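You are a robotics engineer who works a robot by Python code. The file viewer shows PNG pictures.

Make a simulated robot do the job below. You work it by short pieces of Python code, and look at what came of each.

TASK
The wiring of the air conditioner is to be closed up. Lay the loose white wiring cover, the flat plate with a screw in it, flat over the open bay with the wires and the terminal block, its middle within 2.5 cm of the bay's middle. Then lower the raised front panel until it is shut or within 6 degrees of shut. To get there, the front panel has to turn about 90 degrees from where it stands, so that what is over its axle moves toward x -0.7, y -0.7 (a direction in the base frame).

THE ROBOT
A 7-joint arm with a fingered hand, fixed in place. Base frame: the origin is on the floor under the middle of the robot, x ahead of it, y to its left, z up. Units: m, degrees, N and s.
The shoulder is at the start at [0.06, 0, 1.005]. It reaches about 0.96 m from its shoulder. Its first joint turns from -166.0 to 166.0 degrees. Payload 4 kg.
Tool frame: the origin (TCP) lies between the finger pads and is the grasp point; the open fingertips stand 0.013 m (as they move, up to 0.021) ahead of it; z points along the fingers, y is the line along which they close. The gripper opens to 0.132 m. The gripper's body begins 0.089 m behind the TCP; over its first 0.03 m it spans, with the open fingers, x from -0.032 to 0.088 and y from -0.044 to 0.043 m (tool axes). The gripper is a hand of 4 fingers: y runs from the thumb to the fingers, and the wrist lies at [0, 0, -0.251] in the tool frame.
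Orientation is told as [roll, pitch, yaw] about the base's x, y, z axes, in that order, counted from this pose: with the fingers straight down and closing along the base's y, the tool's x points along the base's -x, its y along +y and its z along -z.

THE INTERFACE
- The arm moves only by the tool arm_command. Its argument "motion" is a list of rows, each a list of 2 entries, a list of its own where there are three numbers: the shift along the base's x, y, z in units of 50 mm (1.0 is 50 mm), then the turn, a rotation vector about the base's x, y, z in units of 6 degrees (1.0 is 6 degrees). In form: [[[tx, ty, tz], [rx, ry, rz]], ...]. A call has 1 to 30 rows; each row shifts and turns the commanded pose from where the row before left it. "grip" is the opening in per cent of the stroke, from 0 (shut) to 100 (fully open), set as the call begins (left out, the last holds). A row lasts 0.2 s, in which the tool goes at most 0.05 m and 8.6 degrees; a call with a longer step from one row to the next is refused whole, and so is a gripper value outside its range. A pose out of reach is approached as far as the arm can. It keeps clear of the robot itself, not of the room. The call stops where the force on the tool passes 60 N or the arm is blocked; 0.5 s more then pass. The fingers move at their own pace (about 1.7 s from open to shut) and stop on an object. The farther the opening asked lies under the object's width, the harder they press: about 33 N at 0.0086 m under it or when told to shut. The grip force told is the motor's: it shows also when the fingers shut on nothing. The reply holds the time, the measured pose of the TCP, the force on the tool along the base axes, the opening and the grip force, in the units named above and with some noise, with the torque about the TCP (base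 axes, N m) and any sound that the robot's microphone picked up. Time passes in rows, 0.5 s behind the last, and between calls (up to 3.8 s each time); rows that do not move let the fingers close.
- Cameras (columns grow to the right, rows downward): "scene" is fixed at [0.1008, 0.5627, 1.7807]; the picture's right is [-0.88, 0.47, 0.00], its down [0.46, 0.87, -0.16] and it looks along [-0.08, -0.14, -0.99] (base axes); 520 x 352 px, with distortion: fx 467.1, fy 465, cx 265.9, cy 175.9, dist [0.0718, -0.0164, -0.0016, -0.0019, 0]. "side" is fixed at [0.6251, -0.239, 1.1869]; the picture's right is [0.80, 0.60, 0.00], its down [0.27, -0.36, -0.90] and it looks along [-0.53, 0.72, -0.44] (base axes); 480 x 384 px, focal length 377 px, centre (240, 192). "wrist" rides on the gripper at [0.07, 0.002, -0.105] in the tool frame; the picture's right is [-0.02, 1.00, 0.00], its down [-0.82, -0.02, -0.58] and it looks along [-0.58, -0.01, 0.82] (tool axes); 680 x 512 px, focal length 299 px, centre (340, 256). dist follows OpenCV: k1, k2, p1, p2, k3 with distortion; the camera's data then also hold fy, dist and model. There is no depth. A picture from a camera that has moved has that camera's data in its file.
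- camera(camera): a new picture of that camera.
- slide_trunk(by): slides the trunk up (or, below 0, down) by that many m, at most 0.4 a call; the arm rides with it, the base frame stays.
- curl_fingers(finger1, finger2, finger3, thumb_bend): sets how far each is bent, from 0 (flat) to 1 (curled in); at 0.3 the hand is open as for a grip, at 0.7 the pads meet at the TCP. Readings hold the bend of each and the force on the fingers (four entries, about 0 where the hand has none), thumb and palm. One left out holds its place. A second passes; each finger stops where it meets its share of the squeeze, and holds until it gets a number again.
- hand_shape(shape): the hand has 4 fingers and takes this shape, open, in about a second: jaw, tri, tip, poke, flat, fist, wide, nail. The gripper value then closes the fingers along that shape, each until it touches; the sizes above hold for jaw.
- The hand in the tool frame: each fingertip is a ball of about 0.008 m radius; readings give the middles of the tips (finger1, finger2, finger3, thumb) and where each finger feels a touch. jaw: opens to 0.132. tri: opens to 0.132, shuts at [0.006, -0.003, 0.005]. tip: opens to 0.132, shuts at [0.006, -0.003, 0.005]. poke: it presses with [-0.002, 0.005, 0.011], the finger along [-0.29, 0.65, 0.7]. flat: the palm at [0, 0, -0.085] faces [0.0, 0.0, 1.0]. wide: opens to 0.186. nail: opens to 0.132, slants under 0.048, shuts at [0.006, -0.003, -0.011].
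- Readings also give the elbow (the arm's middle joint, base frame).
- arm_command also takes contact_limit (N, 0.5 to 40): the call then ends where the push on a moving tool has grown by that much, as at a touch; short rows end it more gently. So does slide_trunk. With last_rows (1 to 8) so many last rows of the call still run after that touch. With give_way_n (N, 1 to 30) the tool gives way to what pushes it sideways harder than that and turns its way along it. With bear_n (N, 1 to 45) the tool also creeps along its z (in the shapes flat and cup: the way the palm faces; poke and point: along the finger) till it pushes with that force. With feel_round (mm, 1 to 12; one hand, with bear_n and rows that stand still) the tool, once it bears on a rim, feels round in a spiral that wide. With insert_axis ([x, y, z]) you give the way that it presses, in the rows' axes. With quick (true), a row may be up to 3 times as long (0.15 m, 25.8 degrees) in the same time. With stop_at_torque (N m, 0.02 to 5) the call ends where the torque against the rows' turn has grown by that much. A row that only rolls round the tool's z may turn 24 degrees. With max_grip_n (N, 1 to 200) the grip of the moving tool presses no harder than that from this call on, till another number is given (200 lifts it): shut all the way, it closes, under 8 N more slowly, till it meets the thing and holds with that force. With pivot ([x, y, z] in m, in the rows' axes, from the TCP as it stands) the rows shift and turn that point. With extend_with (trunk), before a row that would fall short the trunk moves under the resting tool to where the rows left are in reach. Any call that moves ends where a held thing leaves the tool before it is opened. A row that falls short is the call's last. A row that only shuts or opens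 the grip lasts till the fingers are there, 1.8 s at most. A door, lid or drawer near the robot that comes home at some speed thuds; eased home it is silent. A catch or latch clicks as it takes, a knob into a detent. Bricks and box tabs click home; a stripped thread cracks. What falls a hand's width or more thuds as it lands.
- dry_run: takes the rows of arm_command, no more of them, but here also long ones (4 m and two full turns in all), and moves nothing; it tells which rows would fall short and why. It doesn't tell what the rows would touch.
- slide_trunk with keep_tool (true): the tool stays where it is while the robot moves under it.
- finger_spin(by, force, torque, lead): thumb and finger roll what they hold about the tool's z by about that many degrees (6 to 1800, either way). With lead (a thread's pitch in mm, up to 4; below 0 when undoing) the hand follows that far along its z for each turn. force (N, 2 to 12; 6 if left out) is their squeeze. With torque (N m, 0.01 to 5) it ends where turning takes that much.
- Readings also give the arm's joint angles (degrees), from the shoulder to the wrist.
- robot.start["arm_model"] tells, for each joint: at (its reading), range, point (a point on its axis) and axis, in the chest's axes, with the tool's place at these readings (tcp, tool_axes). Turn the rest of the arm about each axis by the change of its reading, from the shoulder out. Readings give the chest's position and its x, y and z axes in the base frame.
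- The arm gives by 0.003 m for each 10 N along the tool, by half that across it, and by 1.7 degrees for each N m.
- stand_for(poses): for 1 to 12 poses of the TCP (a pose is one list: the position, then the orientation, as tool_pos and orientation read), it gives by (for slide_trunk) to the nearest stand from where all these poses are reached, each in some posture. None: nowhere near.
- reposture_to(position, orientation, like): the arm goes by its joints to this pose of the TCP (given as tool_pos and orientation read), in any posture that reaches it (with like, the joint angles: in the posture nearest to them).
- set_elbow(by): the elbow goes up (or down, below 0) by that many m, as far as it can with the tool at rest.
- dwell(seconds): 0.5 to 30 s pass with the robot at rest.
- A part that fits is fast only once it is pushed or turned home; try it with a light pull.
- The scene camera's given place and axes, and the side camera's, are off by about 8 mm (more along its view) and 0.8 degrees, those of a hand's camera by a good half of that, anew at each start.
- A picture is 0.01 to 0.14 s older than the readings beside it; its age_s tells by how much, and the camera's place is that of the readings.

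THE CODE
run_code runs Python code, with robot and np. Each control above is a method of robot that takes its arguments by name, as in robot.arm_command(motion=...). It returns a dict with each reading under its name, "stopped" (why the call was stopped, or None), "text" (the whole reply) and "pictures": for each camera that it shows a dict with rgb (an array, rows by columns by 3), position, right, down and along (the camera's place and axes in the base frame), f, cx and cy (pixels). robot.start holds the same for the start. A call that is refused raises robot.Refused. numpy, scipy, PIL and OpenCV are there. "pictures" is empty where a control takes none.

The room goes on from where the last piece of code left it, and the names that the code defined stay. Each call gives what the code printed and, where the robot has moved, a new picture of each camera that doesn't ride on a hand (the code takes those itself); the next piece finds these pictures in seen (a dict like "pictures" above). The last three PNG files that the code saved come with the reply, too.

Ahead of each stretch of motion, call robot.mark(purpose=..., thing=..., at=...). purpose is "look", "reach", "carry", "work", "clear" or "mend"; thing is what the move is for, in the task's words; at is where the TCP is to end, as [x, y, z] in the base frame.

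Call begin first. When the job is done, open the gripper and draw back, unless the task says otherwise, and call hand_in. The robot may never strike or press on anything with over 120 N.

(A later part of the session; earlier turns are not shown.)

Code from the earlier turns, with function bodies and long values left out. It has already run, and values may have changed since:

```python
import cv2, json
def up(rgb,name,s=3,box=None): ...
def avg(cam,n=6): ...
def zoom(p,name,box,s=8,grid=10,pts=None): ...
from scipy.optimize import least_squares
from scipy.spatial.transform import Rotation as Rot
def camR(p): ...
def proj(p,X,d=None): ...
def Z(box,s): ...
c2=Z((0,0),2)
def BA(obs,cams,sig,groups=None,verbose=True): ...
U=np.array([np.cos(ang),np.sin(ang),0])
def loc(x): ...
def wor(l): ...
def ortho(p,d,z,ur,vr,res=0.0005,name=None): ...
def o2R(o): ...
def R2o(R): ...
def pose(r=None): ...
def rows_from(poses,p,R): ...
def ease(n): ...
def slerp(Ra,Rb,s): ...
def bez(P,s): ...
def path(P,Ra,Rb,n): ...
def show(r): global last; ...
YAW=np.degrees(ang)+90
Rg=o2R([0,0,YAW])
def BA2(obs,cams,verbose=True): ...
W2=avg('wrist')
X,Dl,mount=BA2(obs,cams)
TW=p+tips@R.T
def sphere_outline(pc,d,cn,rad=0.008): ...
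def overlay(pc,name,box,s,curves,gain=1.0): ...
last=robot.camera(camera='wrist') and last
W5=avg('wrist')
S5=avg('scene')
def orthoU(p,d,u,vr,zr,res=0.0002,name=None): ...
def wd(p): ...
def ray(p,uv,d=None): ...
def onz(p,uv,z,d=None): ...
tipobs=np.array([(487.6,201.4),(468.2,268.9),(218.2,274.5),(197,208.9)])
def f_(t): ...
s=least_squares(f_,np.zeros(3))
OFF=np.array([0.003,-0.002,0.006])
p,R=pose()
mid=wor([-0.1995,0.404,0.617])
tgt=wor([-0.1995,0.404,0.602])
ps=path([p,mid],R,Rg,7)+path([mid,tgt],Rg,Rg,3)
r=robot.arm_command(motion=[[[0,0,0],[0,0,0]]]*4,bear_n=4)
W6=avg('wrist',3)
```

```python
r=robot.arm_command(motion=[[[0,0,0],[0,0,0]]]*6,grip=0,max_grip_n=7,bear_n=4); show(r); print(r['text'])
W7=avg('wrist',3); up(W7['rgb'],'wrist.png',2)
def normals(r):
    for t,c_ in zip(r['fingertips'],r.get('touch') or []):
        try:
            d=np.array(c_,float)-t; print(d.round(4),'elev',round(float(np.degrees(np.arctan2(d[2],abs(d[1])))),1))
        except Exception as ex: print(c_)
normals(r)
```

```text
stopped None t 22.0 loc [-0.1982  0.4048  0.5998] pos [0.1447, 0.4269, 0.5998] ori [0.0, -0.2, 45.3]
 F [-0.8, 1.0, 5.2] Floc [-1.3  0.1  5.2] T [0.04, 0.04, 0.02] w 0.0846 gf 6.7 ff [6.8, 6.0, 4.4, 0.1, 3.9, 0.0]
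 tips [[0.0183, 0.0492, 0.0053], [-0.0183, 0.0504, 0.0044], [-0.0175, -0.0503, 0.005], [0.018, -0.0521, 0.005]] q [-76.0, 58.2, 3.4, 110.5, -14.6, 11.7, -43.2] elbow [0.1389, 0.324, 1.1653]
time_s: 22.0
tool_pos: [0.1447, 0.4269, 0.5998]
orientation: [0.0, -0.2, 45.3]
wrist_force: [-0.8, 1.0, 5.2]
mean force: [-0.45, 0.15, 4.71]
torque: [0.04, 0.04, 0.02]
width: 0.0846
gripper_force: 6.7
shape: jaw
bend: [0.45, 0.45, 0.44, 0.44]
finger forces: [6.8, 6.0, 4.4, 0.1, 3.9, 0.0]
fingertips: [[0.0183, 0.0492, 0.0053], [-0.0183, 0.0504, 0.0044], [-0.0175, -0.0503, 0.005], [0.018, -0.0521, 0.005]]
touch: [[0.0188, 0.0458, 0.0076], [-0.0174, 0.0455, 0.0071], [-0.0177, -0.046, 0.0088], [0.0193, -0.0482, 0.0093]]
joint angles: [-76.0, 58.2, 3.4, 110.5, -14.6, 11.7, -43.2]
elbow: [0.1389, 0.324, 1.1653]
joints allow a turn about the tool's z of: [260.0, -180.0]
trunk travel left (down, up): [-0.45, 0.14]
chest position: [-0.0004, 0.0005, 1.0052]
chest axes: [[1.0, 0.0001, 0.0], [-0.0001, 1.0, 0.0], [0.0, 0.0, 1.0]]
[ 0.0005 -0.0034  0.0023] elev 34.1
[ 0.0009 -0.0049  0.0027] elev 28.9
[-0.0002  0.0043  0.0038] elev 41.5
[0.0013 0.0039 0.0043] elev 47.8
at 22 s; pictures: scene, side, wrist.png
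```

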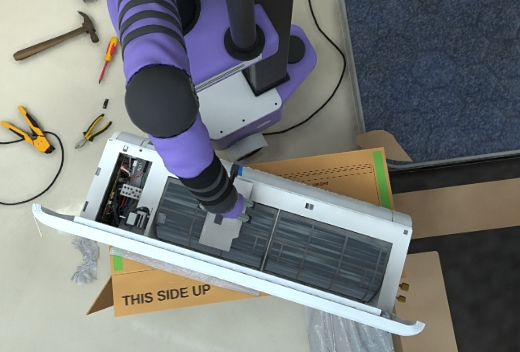

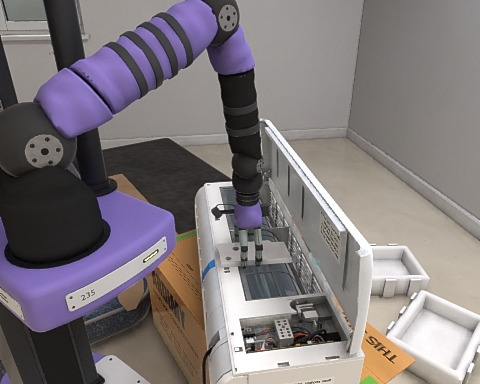

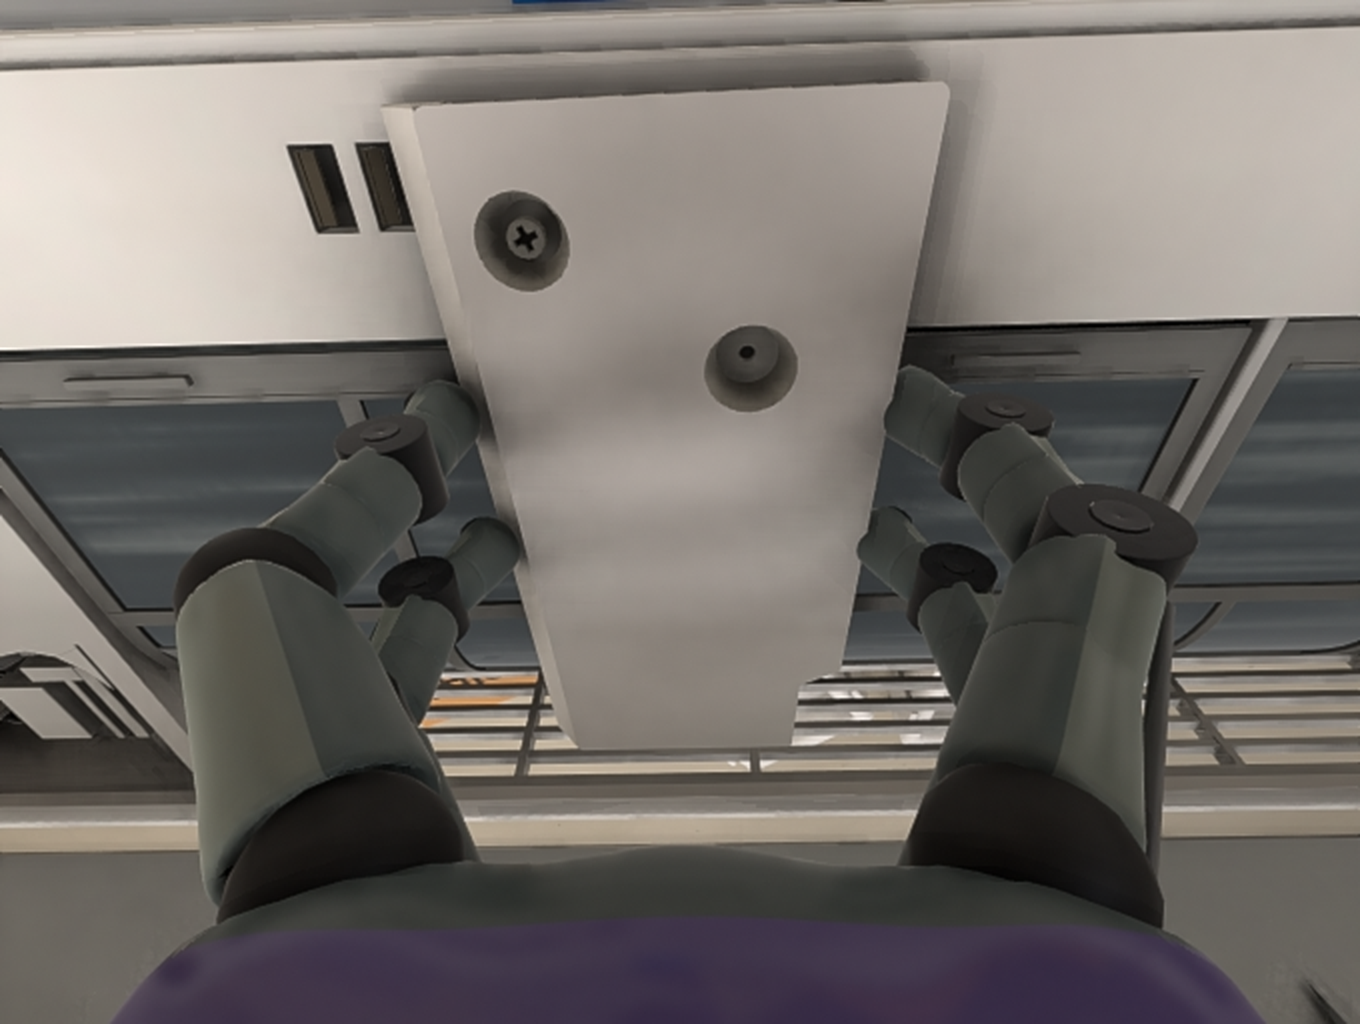

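```python
p,R=pose()
Rw0=o2R([0,0,YAW-90])
Rw=Rot.from_rotvec(-U*np.radians(2.4)).as_matrix()@Rw0
print(loc(Rw[:,0]).round(3),loc(Rw[:,1]).round(3),loc(Rw[:,2]).round(3))
pre=wor([-0.197,0.4215,0.622])
a1=p+np.array([0,0,0.006]); a2=p+np.array([0,0,0.020])
ps=[(p,R),(p,R),(a1,R),(a2,R)]
n=14; t=np.arange(1,n+1)/n; ee=0.45*t+0.55*(0.5-0.5*np.cos(np.pi*t))
ps+=[(bez([a2,a2+np.array([0,0,0.012]),pre],s),slerp(R,Rw,s)) for s in ee]
rows=rows_from(ps,p,R); print(max(np.linalg.norm(x[1]) for x in rows)*6)
print(robot.dry_run(motion=rows)['text'])
robot.mark(purpose='mend',thing='white wiring cover',at=wor([-0.197,0.4215,0.582]).round(4).tolist())
r=robot.arm_command(motion=rows,grip=90); show(r)
r=robot.hand_shape(shape='wide'); show(r); print(r['text'])
W8=avg('wrist',4); up(W8['rgb'],'wrist.png',2)
D8=avg('side',4); zoom(D8,'b.png',(195,170,315,290),10)
```

```text
[-1.  0. -0.] [ 0.     0.999 -0.042] [-0.    -0.042 -0.999]
8.413386272847998
every row is in reach
fingertips at the last pose, as now bent (base frame): [[0.18, 0.486, 0.614], [0.206, 0.461, 0.613], [0.135, 0.39, 0.618], [0.109, 0.414, 0.618]]
stopped None t 29.3 loc [-0.197   0.4213  0.6195] pos [0.1572, 0.4377, 0.6195] ori [-2.3, 0.5, -44.6]
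 F [0.0, 0.0, -0.1] Floc [ 0.   0.  -0.1] T [0.0, 0.0, 0.04] w 0.1196 gf 0.1 ff [0.0, 0.1, 0.0, 0.0, 0.0, 0.1]
 tips [[0.0177, 0.0685, 0.005], [-0.018, 0.0681, 0.0046], [-0.0177, -0.0666, 0.0055], [0.0183, -0.0681, 0.0051]] q [-82.4, 56.7, -7.3, 107.4, 23.8, 19.4, 10.3] elbow [0.108, 0.3247, 1.1772]
stopped None t 30.2 loc [-0.1971  0.4212  0.6195] pos [0.157, 0.4377, 0.6195] ori [-2.3, 0.5, -44.6]
 F [0.6, -0.5, -0.3] Floc [ 0.8  0.1 -0.3] T [0.01, 0.01, 0.01] w 0.1856 gf 0.1 ff [0.0, 0.0, 0.0, 0.0, 0.1, 0.1]
 tips [[0.0178, 0.1016, -0.0127], [-0.0177, 0.1022, -0.0121], [-0.0177, -0.1016, -0.0119], [0.0178, -0.1007, -0.0146]] q [-82.4, 56.7, -7.3, 107.4, 23.8, 19.4, 10.3] elbow [0.108, 0.3247, 1.1772]
time_s: 30.2
tool_pos: [0.157, 0.4377, 0.6195]
orientation: [-2.3, 0.5, -44.6]
wrist_force: [0.6, -0.5, -0.3]
torque: [0.01, 0.01, 0.01]
width: 0.1856
gripper_force: 0.1
shape: wide
bend: [0.02, 0.02, 0.02, 0.0]
finger forces: [0.0, 0.0, 0.0, 0.0, 0.1, 0.1]
fingertips: [[0.0178, 0.1016, -0.0127], [-0.0177, 0.1022, -0.0121], [-0.0177, -0.1016, -0.0119], [0.0178, -0.1007, -0.0146]]
joint angles: [-82.4, 56.7, -7.3, 107.4, 23.8, 19.4, 10.3]
elbow: [0.108, 0.3247, 1.1772]
trunk travel left (down, up): [-0.45, 0.14]
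chest position: [-0.0003, 0.0007, 1.0052]
chest axes: [[1.0, 0.0001, -0.0001], [-0.0001, 1.0, -0.0002], [0.0001, 0.0002, 1.0]]
at 30 s; pictures: scene, side, wrist.png, b.png
```

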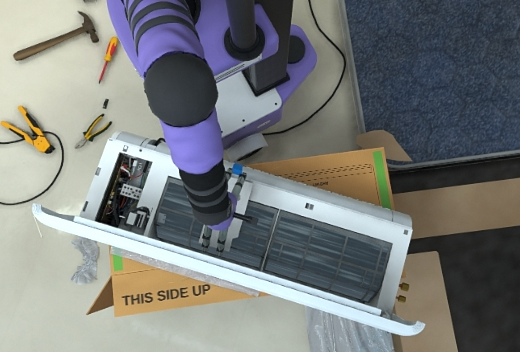

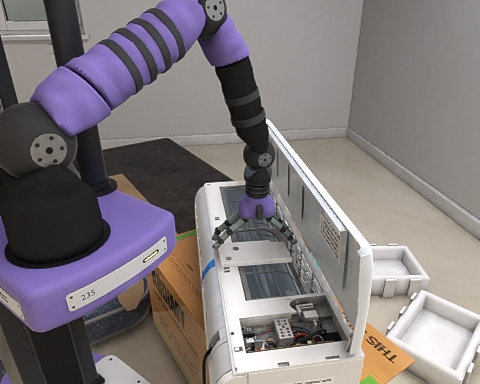

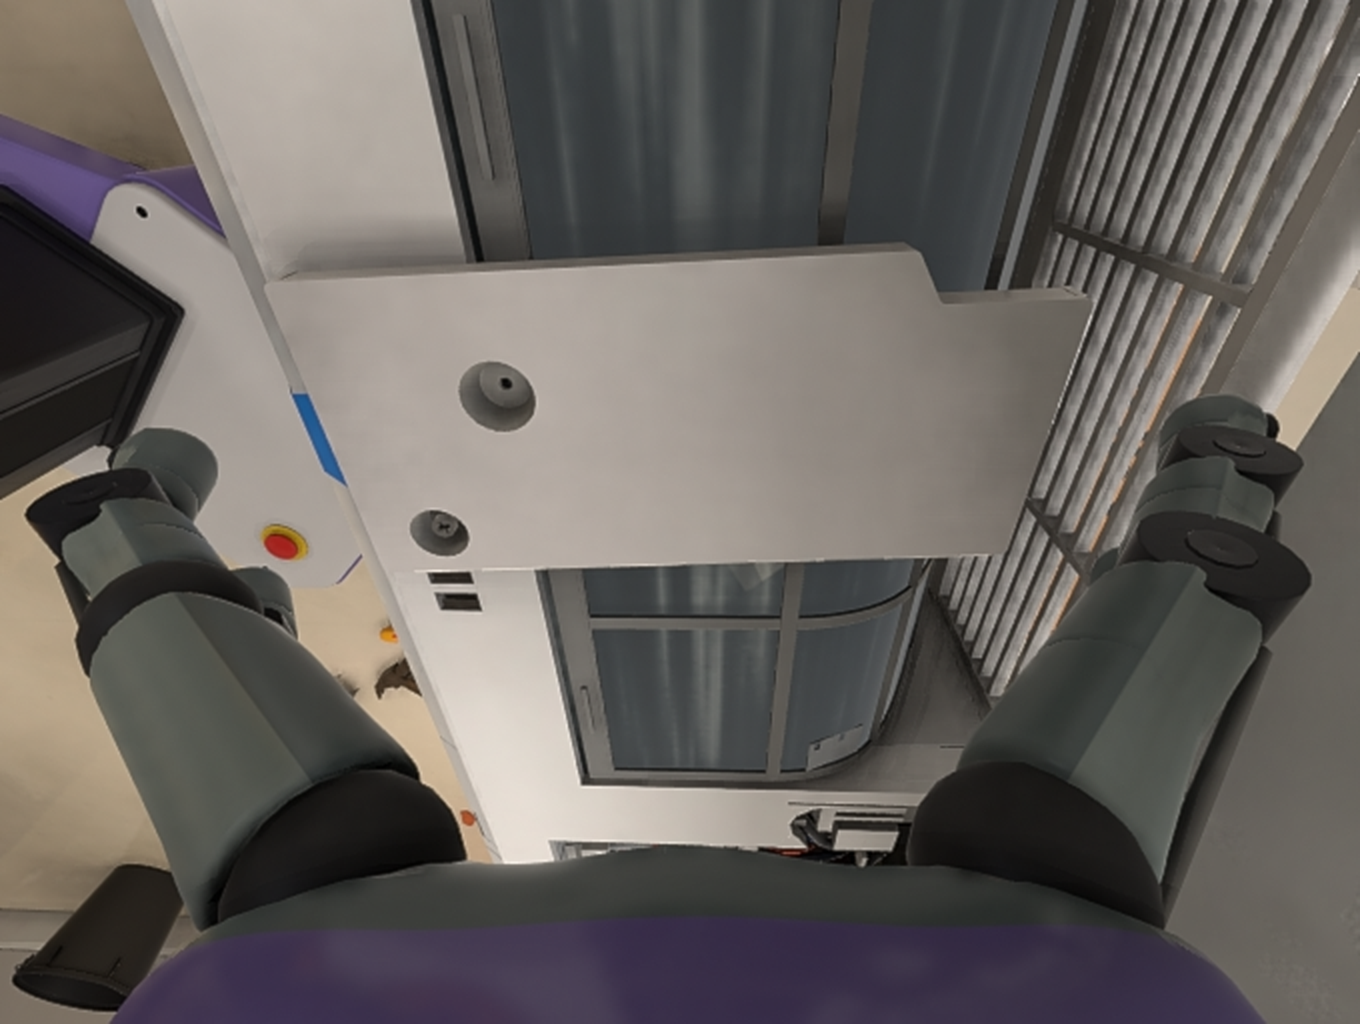

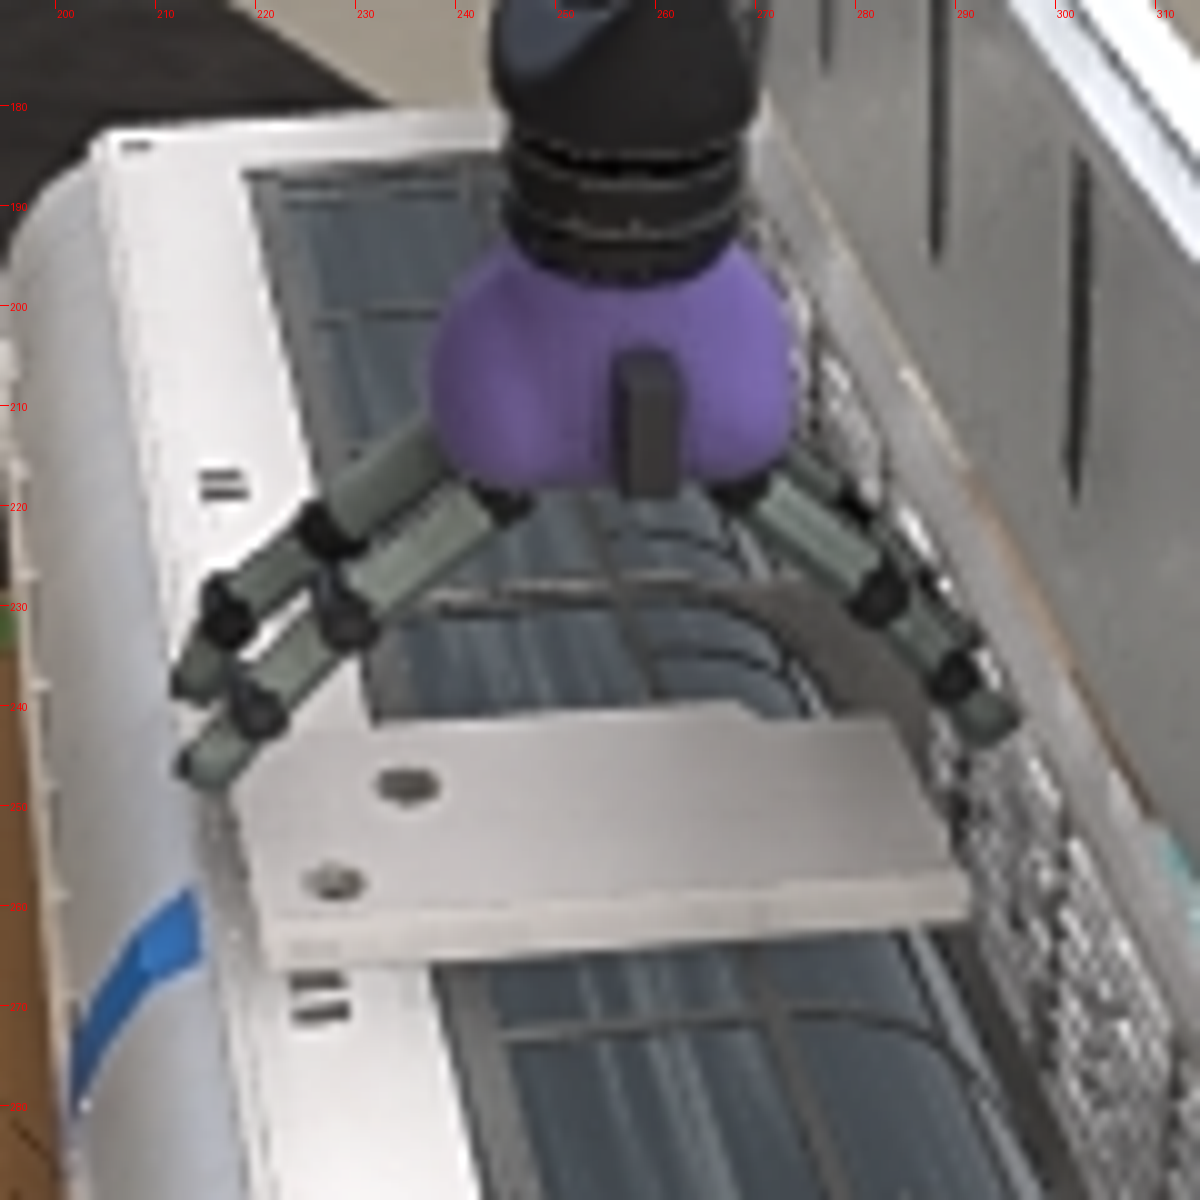

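```python
mount_t=mount.copy(); mount_t[:3]+=camR(W2)@s.x
def wdt(p):
    R=camR(p); return np.r_[R.T@mount_t[:3],R.T@mount_t[3:]]
zoom(W8,'a.png',(110,115,310,320),6); zoom(W8,'b.png',(430,105,660,310),6)
p,R=pose(); TW8=p+np.array(last['fingertips'])@R.T
print([loc(t).round(4).tolist() for t in TW8])
overlay(W8,'c.png',(0,150,680,360),2,[(sphere_outline(W8,wdt(W8),t),(0,255,0)) for t in TW8],1.5)
```

```text
[[-0.2152, 0.5231, 0.6283], [-0.1797, 0.5238, 0.6273], [-0.1789, 0.3202, 0.6353], [-0.2144, 0.3211, 0.6383]]
at 30 s; pictures: a.png, b.png, c.png
```

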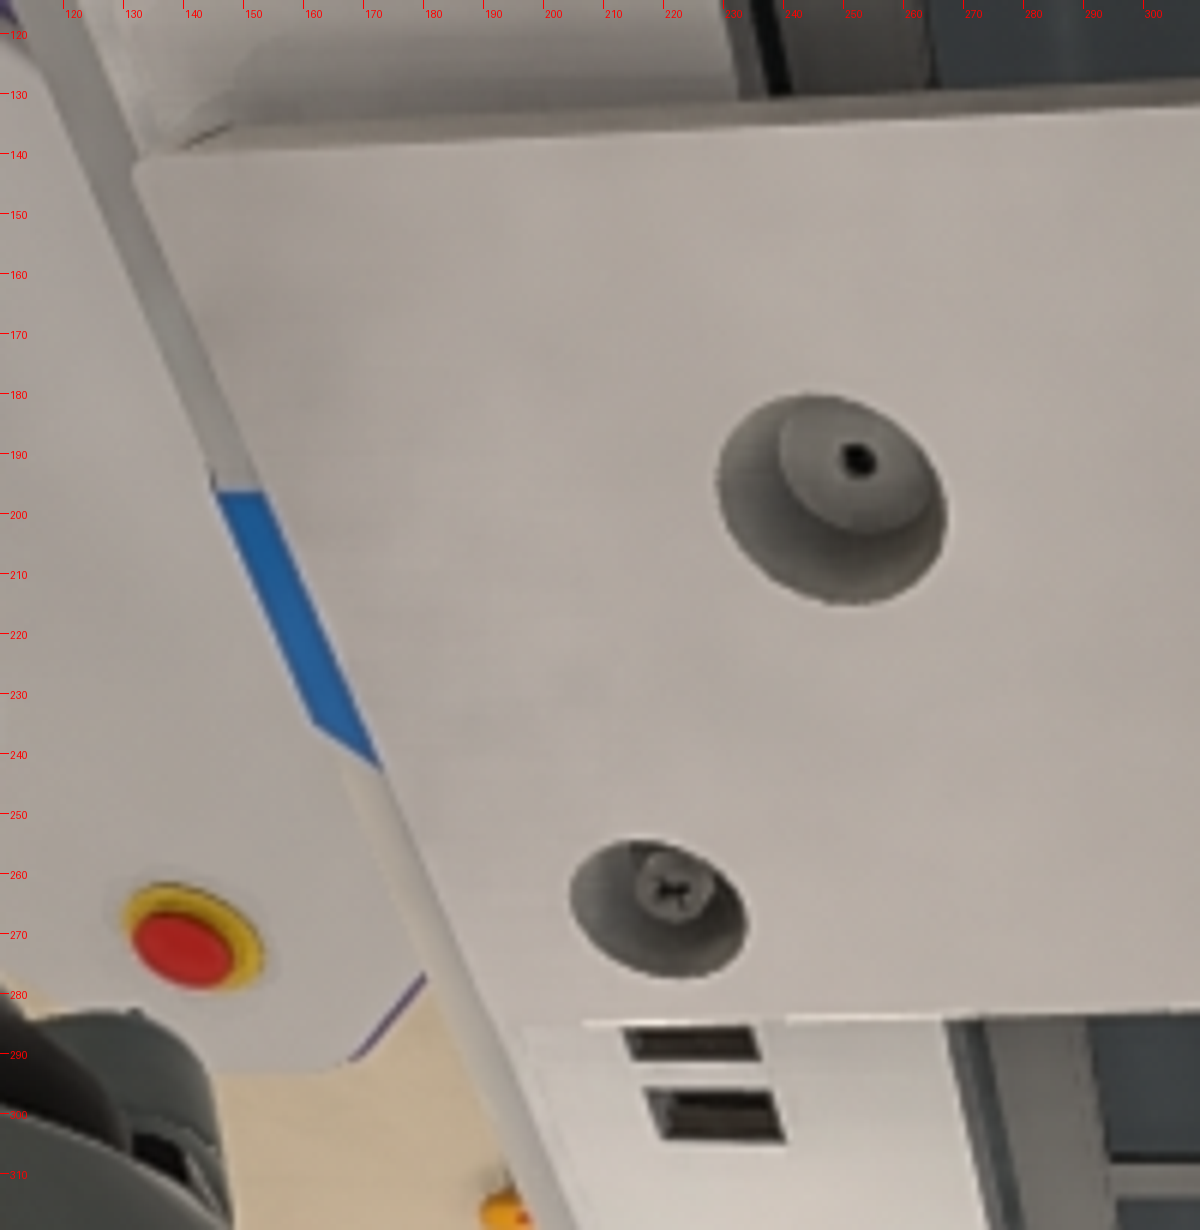

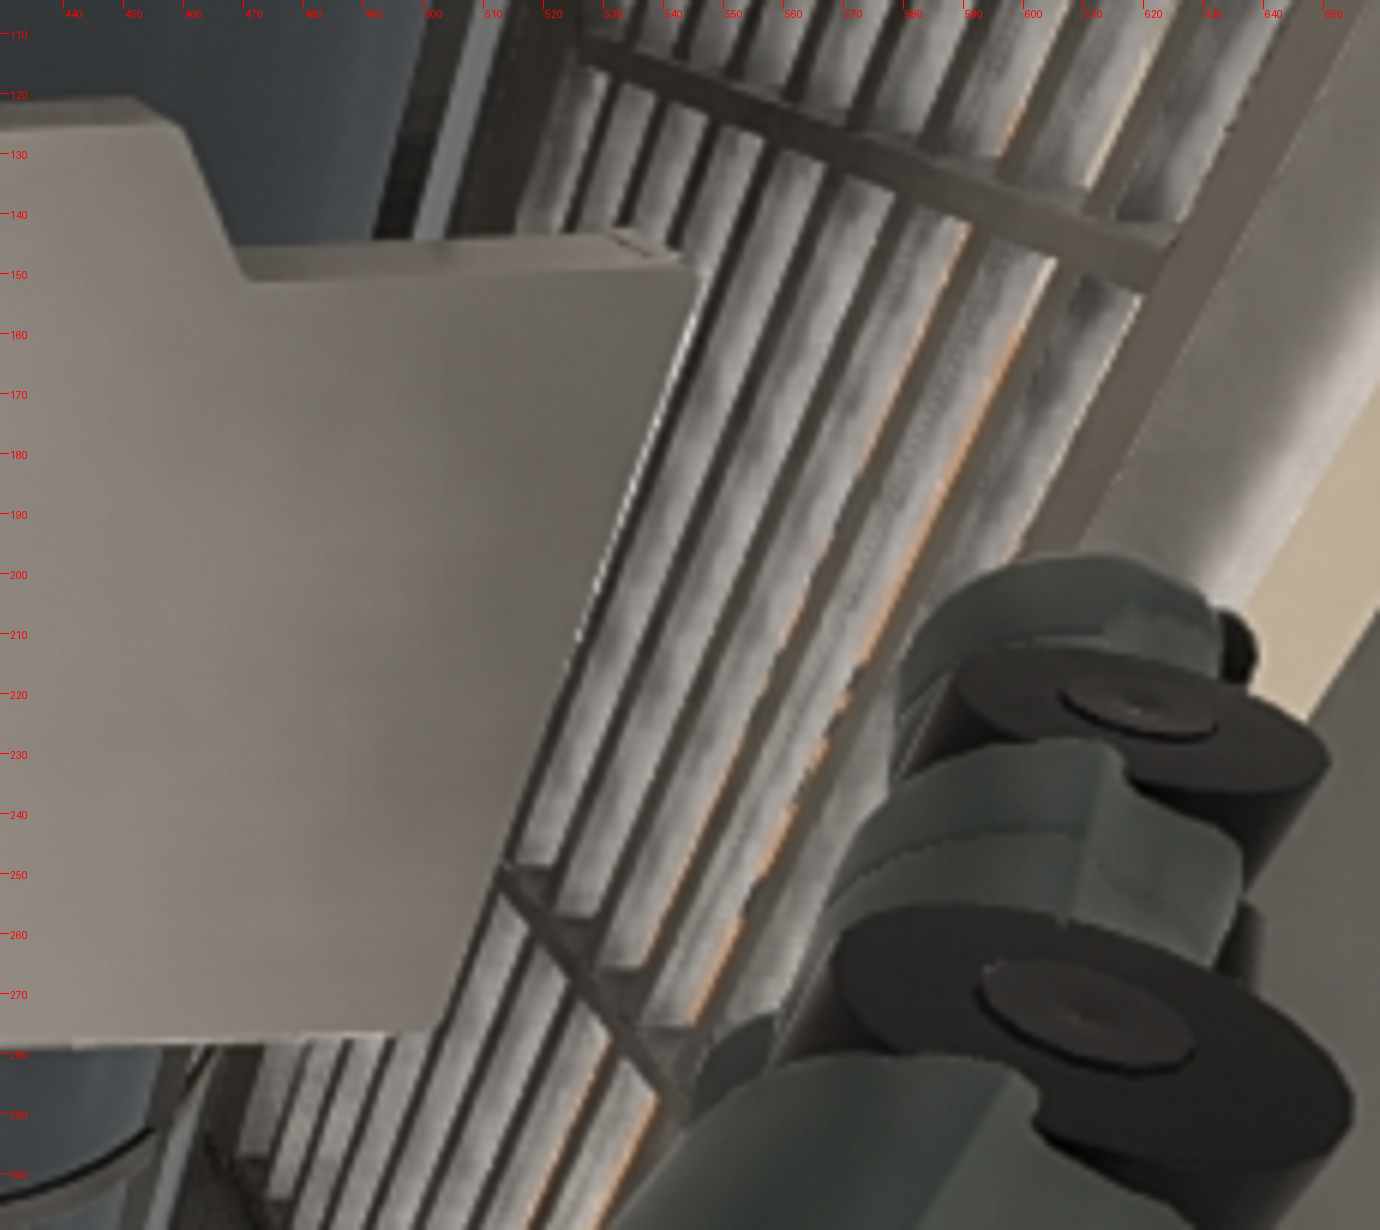

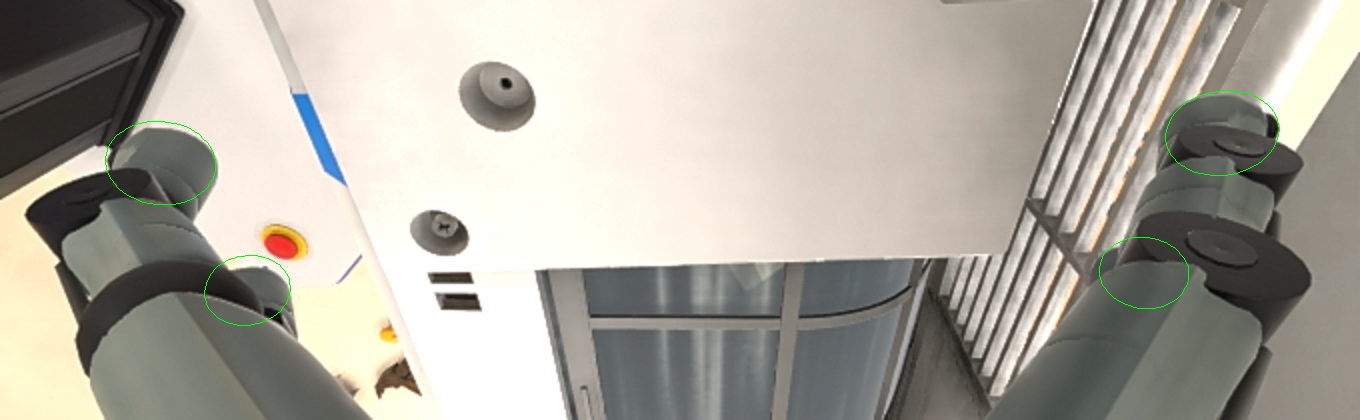

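```python
A=Z((110,115),6); B=Z((430,105),6)
d8=wdt(W8)
# check on fixed features
for n,uv in (('clip k3',A(786,1143)),('clip k1',A(662,1139)),('filter corner',c2(582,785))):
    print(n,loc(onz(W8,uv,0.5902,d8)).round(4))
print('expected',[(loc(X[k])+OFF).round(4).tolist() for k in ('k3','k1','fNL')])
# rigid fit of the cover's top
tilt=np.radians(2.5)
cov={'s1':A(659,909),'s2':A(832,499),'cNR':A(126,157),'cNL':A(492,1024),'cFR':B(700,265),'cFL':B(436,1032),'n1':B(180,121),'n2':B(246,282)}
ztop=lambda v:0.6026-0.044*(v-0.328)
for n,uv in cov.items():
    z=0.6
    for i in range(5): q=loc(onz(W8,uv,z,d8)); z=ztop(q[1])
    print(n,q.round(4),(loc(X[n])+OFF).round(4))
for n,uv in (('ne',A(263,490)),('ne',A(384,770)),('fe',B(640,470)),('fe',B(500,865))):
    z=0.6
    for i in range(5): q=loc(onz(W8,uv,z,d8)); z=ztop(q[1])
    print(n,q.round(4))
```

```text
clip k3 [-0.1288  0.3497  0.5902]
clip k1 [-0.1292  0.3356  0.5902]
filter corner [-0.0245  0.3715  0.5902]
expected [[-0.1285, 0.3505, 0.5901], [-0.1288, 0.336, 0.5904], [-0.0223, 0.3723, 0.5891]]
s1 [-0.1703  0.3501  0.6016] [-0.1872  0.3485  0.6015]
s2 [-0.2112  0.3746  0.6006] [-0.228   0.3738  0.601 ]
cNR [-0.2389  0.3288  0.6026] [-0.2567  0.3289  0.6027]
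cNL [-0.1567  0.3301  0.6025] [-0.1747  0.3282  0.6013]
cFR [-0.2313  0.5111  0.5945] [-0.2458  0.5113  0.595 ]
cFL [-0.1585  0.5126  0.5945] [-0.1729  0.5119  0.5939]
n1 [-0.2422  0.4706  0.5963] [-0.2576  0.4703  0.5975]
n2 [-0.2308  0.4778  0.596 ] [-0.2462  0.4787  0.5954]
ne [-0.2131  0.329   0.6026]
ne [-0.1863  0.3296  0.6025]
fe [-0.2154  0.5123  0.5945]
fe [-0.178   0.5128  0.5945]
at 30 s; pictures: none, as the robot has not moved
```

```python
p,R=pose()
Rn=Rot.from_rotvec([0,0,np.radians(0.7)]).as_matrix()@R
tgt=p+wor([0.002,-0.0009,-0.0330])
ps=path([p,p+wor([0.002,-0.0009,-0.01]),tgt],R,Rn,7)
r=robot.arm_command(motion=rows_from(ps,p,R),contact_limit=3); show(r); print(r['text'])
W9=avg('wrist',3); up(W9['rgb'],'wrist.png',2)
D9=avg('side',4); zoom(D9,'b.png',(195,190,315,290),10)
```

```text
stopped None t 32.2 loc [-0.1948  0.4208  0.5872] pos [0.1584, 0.4358, 0.5872] ori [-2.4, 0.4, -44.2]
 F [-0.6, 0.2, -0.6] Floc [-0.6 -0.3 -0.6] T [0.01, 0.02, -0.01] w 0.1839 gf 0.0 ff [0.0, 0.0, 0.1, 0.1, 0.0, 0.1]
 tips [[0.0178, 0.1016, -0.0127], [-0.0177, 0.1022, -0.0121], [-0.018, -0.102, -0.0131], [0.0178, -0.1007, -0.0146]] q [-81.1, 61.2, -5.7, 105.5, 23.9, 16.5, 9.4] elbow [0.1167, 0.338, 1.1478]
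time_s: 32.2
tool_pos: [0.1584, 0.4358, 0.5872]
orientation: [-2.4, 0.4, -44.2]
wrist_force: [-0.6, 0.2, -0.6]
torque: [0.01, 0.02, -0.01]
width: 0.1839
gripper_force: 0.0
shape: wide
bend: [0.02, 0.02, 0.02, 0.0]
finger forces: [0.0, 0.0, 0.1, 0.1, 0.0, 0.1]
fingertips: [[0.0178, 0.1016, -0.0127], [-0.0177, 0.1022, -0.0121], [-0.018, -0.102, -0.0131], [0.0178, -0.1007, -0.0146]]
joint angles: [-81.1, 61.2, -5.7, 105.5, 23.9, 16.5, 9.4]
elbow: [0.1167, 0.338, 1.1478]
joints allow a turn about the tool's z of: [200.0, -260.0]
trunk travel left (down, up): [-0.45, 0.14]
chest position: [-0.0002, 0.0007, 1.0052]
chest axes: [[1.0, 0.0001, -0.0001], [-0.0001, 1.0, -0.0002], [0.0001, 0.0002, 1.0]]
at 32 s; pictures: scene, side, wrist.png, b.png
```

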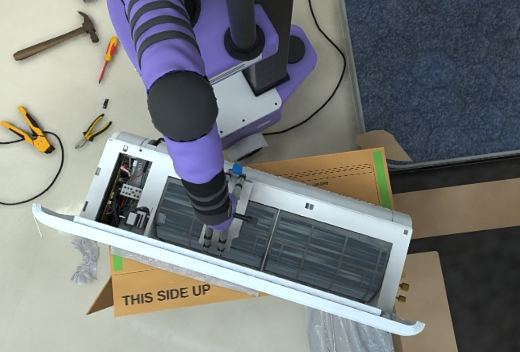

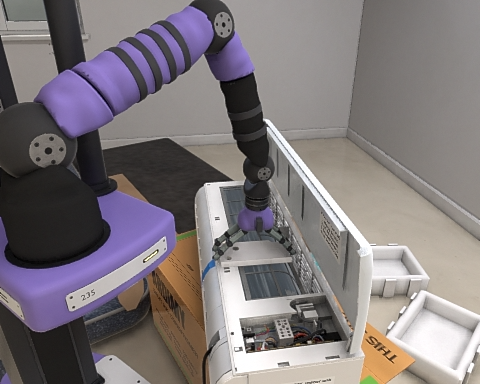

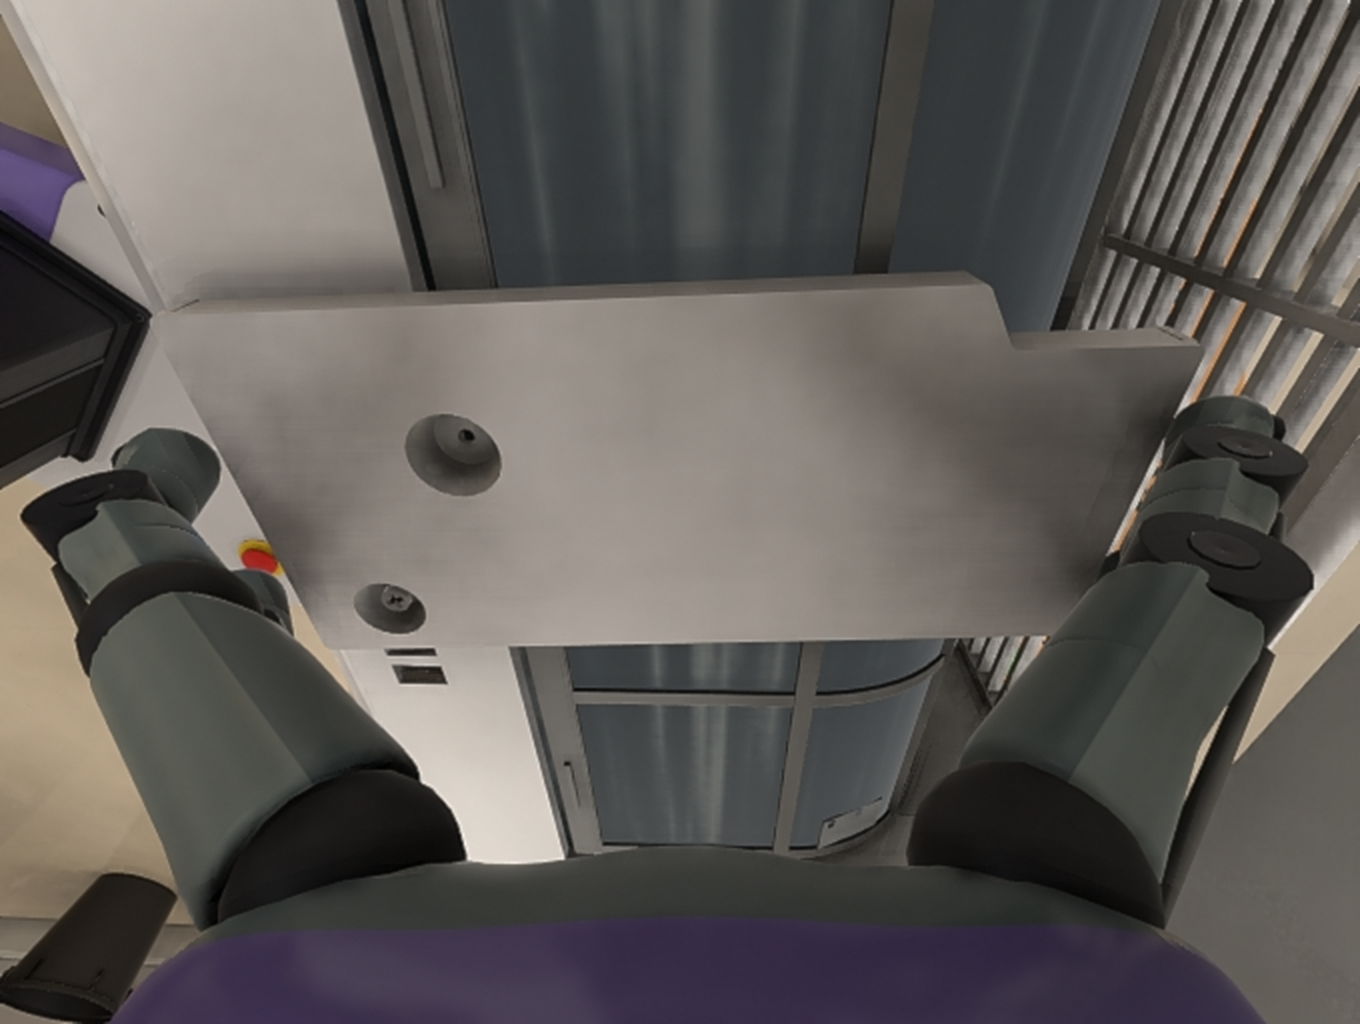

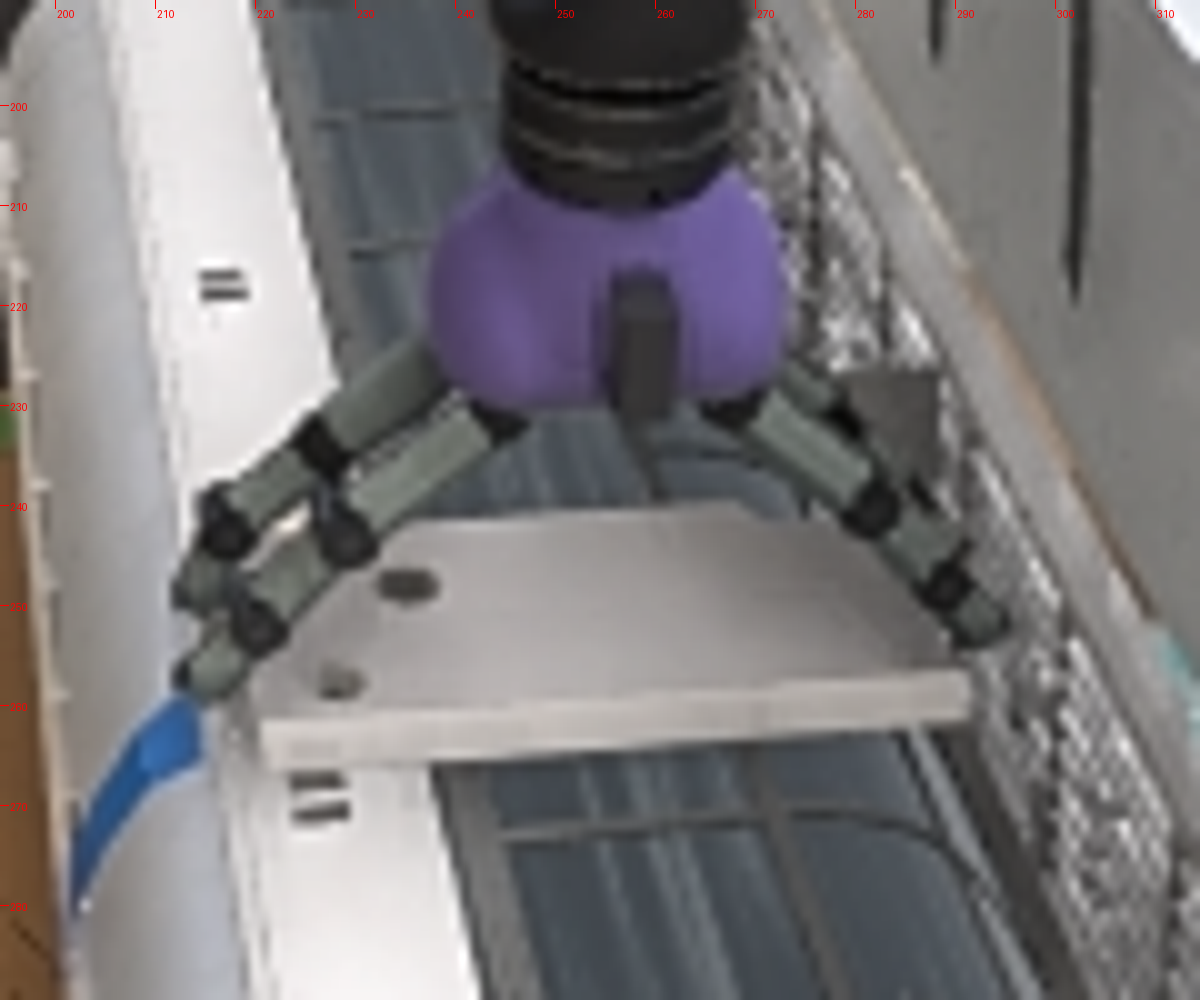

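```python
r=robot.arm_command(motion=[[[0,0,-0.001/0.05],[0,0,0]]]+[[[0,0,0],[0,0,0]]]*4,grip=0,max_grip_n=8); show(r); print(r['text']); normals(r)
W10=avg('wrist',3); up(W10['rgb'],'wrist.png',2)
D10=avg('side',4); zoom(D10,'b.png',(195,190,315,290),10)
```

```text
stopped None t 33.3 loc [-0.1948  0.4212  0.5871] pos [0.1586, 0.4361, 0.5871] ori [-2.3, 0.5, -44.1]
 F [-1.3, -0.1, 6.3] Floc [-0.9 -1.   6.3] T [0.03, -0.03, 0.01] w 0.1802 gf 8.0 ff [5.0, 5.2, 5.2, 0.0, 5.6, 0.1]
 tips [[0.0179, 0.0986, -0.0098], [-0.0181, 0.0984, -0.0099], [-0.0173, -0.0983, -0.0103], [0.0175, -0.0963, -0.0111]] q [-81.0, 61.0, -5.7, 105.7, 23.8, 16.4, 9.3] elbow [0.1168, 0.338, 1.1501]
time_s: 33.3
tool_pos: [0.1586, 0.4361, 0.5871]
orientation: [-2.3, 0.5, -44.1]
wrist_force: [-1.3, -0.1, 6.3]
mean force: [-0.44, 0.16, 4.18]
torque: [0.03, -0.03, 0.01]
width: 0.1802
gripper_force: 8.0
shape: wide
bend: [0.06, 0.06, 0.07, 0.0]
finger forces: [5.0, 5.2, 5.2, 0.0, 5.6, 0.1]
fingertips: [[0.0179, 0.0986, -0.0098], [-0.0181, 0.0984, -0.0099], [-0.0173, -0.0983, -0.0103], [0.0175, -0.0963, -0.0111]]
touch: [[0.0168, 0.0917, -0.0097], [-0.0183, 0.0919, -0.0101], [-0.0177, -0.0925, -0.0096], [0.0186, -0.092, -0.0099]]
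joint angles: [-81.0, 61.0, -5.7, 105.7, 23.8, 16.4, 9.3]
elbow: [0.1168, 0.338, 1.1501]
joints allow a turn about the tool's z of: [200.0, -260.0]
trunk travel left (down, up): [-0.45, 0.14]
chest position: [-0.0004, 0.0004, 1.0053]
chest axes: [[1.0, 0.0001, 0.0], [-0.0001, 1.0, 0.0001], [0.0, -0.0001, 1.0]]
[-0.0011 -0.0069  0.0001] elev 0.8
[-0.0002 -0.0065 -0.0002] elev -1.8
[-0.0004  0.0058  0.0007] elev 6.9
[0.0011 0.0043 0.0012] elev 15.6
at 33 s; pictures: scene, side, wrist.png, b.png
```

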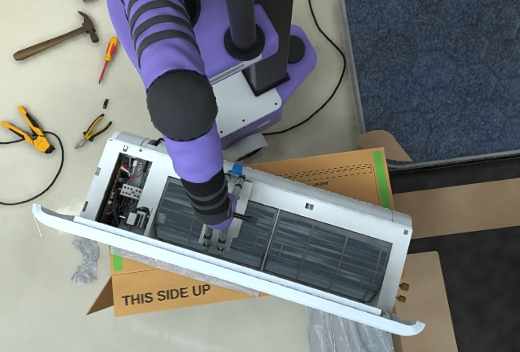

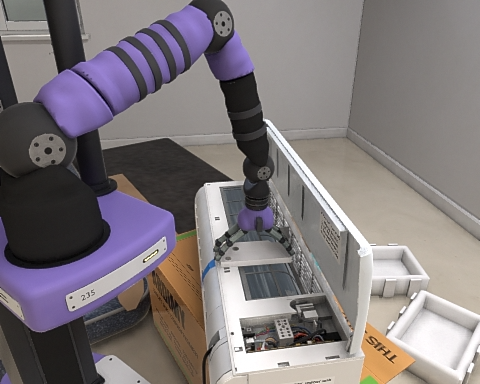

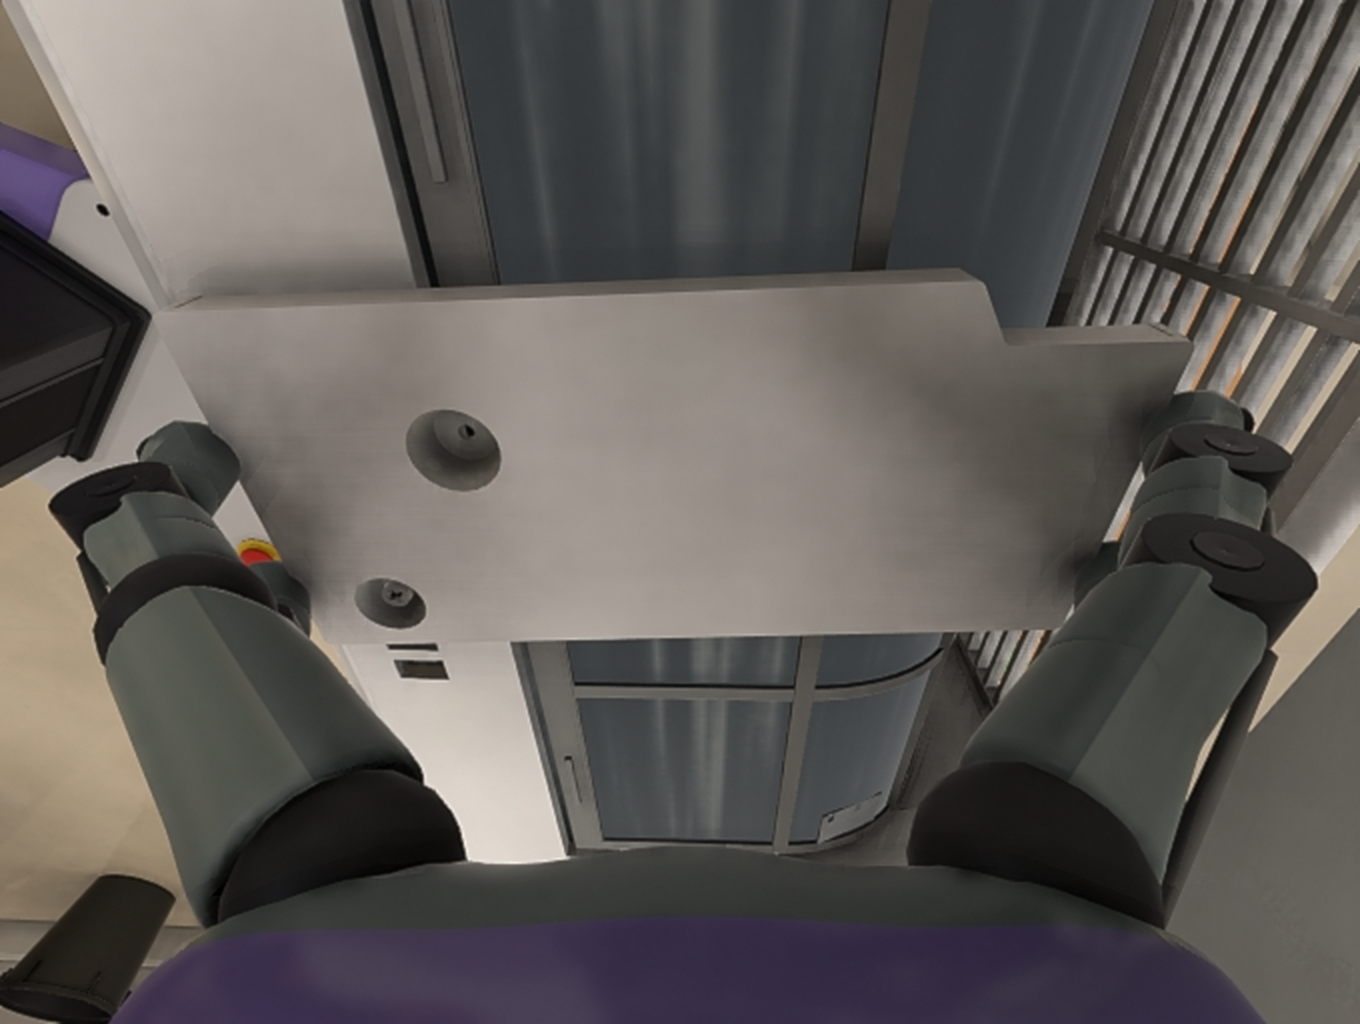

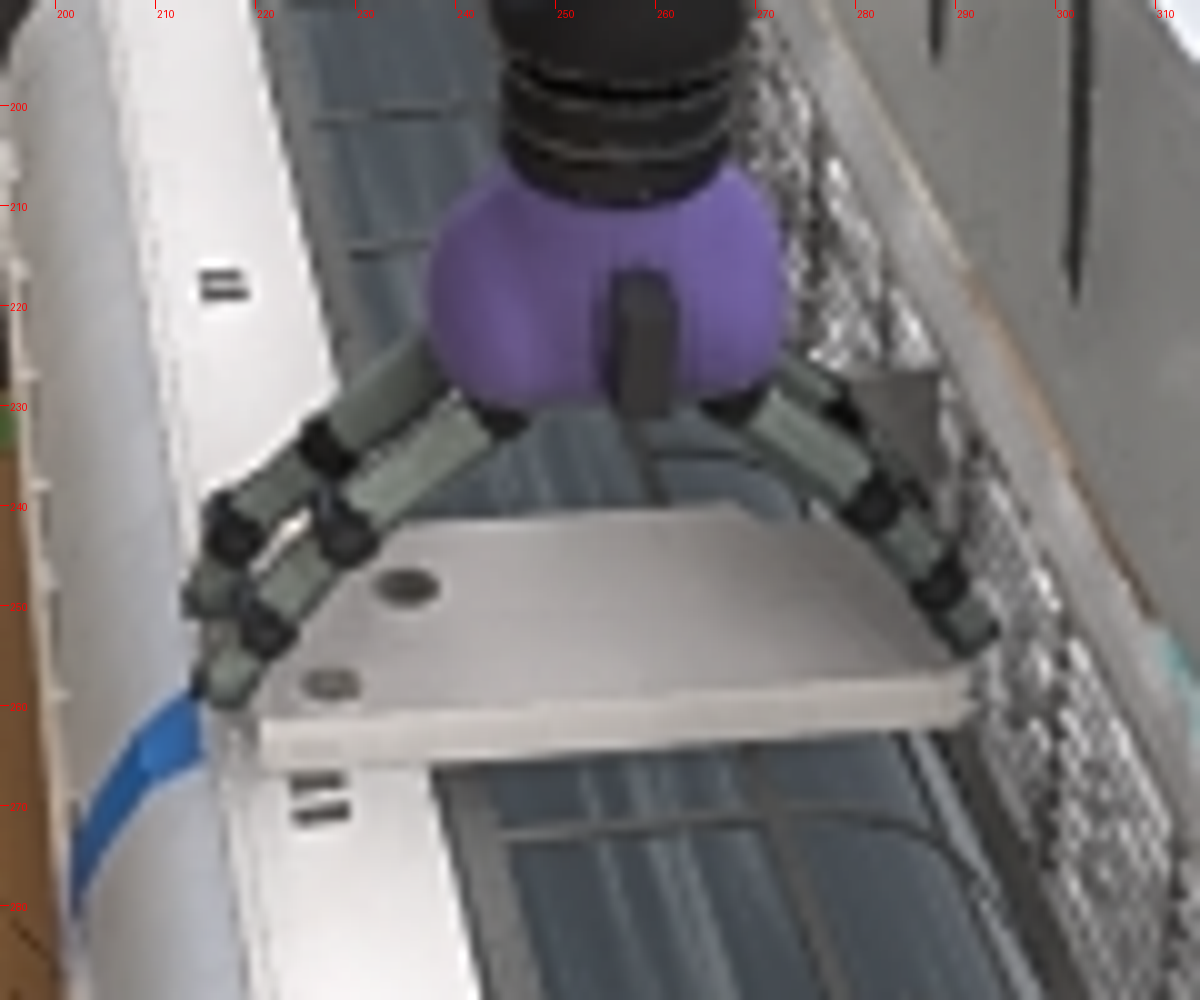

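```python
robot.mark(purpose='carry',thing='white wiring cover',at=wor([0.073,0.44,0.59]).round(4).tolist())
p,R=pose()
Rl=Rot.from_rotvec(U*np.radians(2.4)).as_matrix()@R
tgt=p+np.array([0,0,0.015])
ps=[(p+(tgt-p)*s_,slerp(R,Rl,s_**2)) for s_ in ease(6)]
r=robot.arm_command(motion=rows_from(ps,p,R)); show(r); print(r['text']); normals(r)
W11=avg('wrist',3); up(W11['rgb'],'wrist.png',2)
D11=avg('side',4); zoom(D11,'b.png',(195,190,315,290),10)
```

```text
stopped stopped in row 6: the held thing left the tool; the commanded pose is now the measured one t 35.2 loc [-0.1947  0.421   0.6032] pos [0.1586, 0.4359, 0.6032] ori [-0.9, 0.0, -44.1]
 F [-1.2, -0.6, 5.3] Floc [-0.4 -1.3  5.3] T [-0.22, 0.21, 0.01] w 0.1648 gf 7.0 ff [0.4, 0.6, 2.1, 0.1, 2.3, 0.0]
 tips [[0.0177, 0.0853, -0.0033], [-0.018, 0.085, -0.0015], [-0.0177, -0.0878, -0.0037], [0.0179, -0.0869, -0.0042]] q [-82.4, 58.9, -6.6, 107.6, 23.8, 15.7, 10.1] elbow [0.1077, 0.3345, 1.1637]
time_s: 35.2
tool_pos: [0.1586, 0.4359, 0.6032]
orientation: [-0.9, 0.0, -44.1]
wrist_force: [-1.2, -0.6, 5.3]
torque: [-0.22, 0.21, 0.01]
width: 0.1648
gripper_force: 7.0
shape: wide
bend: [0.19, 0.2, 0.17, 0.06]
finger forces: [0.4, 0.6, 2.1, 0.1, 2.3, 0.0]
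fingertips: [[0.0177, 0.0853, -0.0033], [-0.018, 0.085, -0.0015], [-0.0177, -0.0878, -0.0037], [0.0179, -0.0869, -0.0042]]
touch: [[0.0187, 0.0865, 0.0049], [-0.0181, 0.0853, 0.0055], [-0.018, -0.0879, 0.0019], [0.0177, -0.0895, 0.0017]]
joint angles: [-82.4, 58.9, -6.6, 107.6, 23.8, 15.7, 10.1]
elbow: [0.1077, 0.3345, 1.1637]
joints allow a turn about the tool's z of: [190.0, -260.0]
trunk travel left (down, up): [-0.45, 0.14]
chest position: [-0.0005, 0.0004, 1.0053]
chest axes: [[1.0, 0.0001, 0.0001], [-0.0001, 1.0, 0.0001], [-0.0001, -0.0001, 1.0]]
stopped in row 6: the held thing left the tool; the commanded pose is now the measured one
[0.001  0.0012 0.0082] elev 81.7
[-0.0001  0.0003  0.007 ] elev 87.5
[-0.0003 -0.0001  0.0056] elev 89.0
[-0.0002 -0.0026  0.0059] elev 66.2
at 36 s; pictures: scene, side, wrist.png, b.png
```

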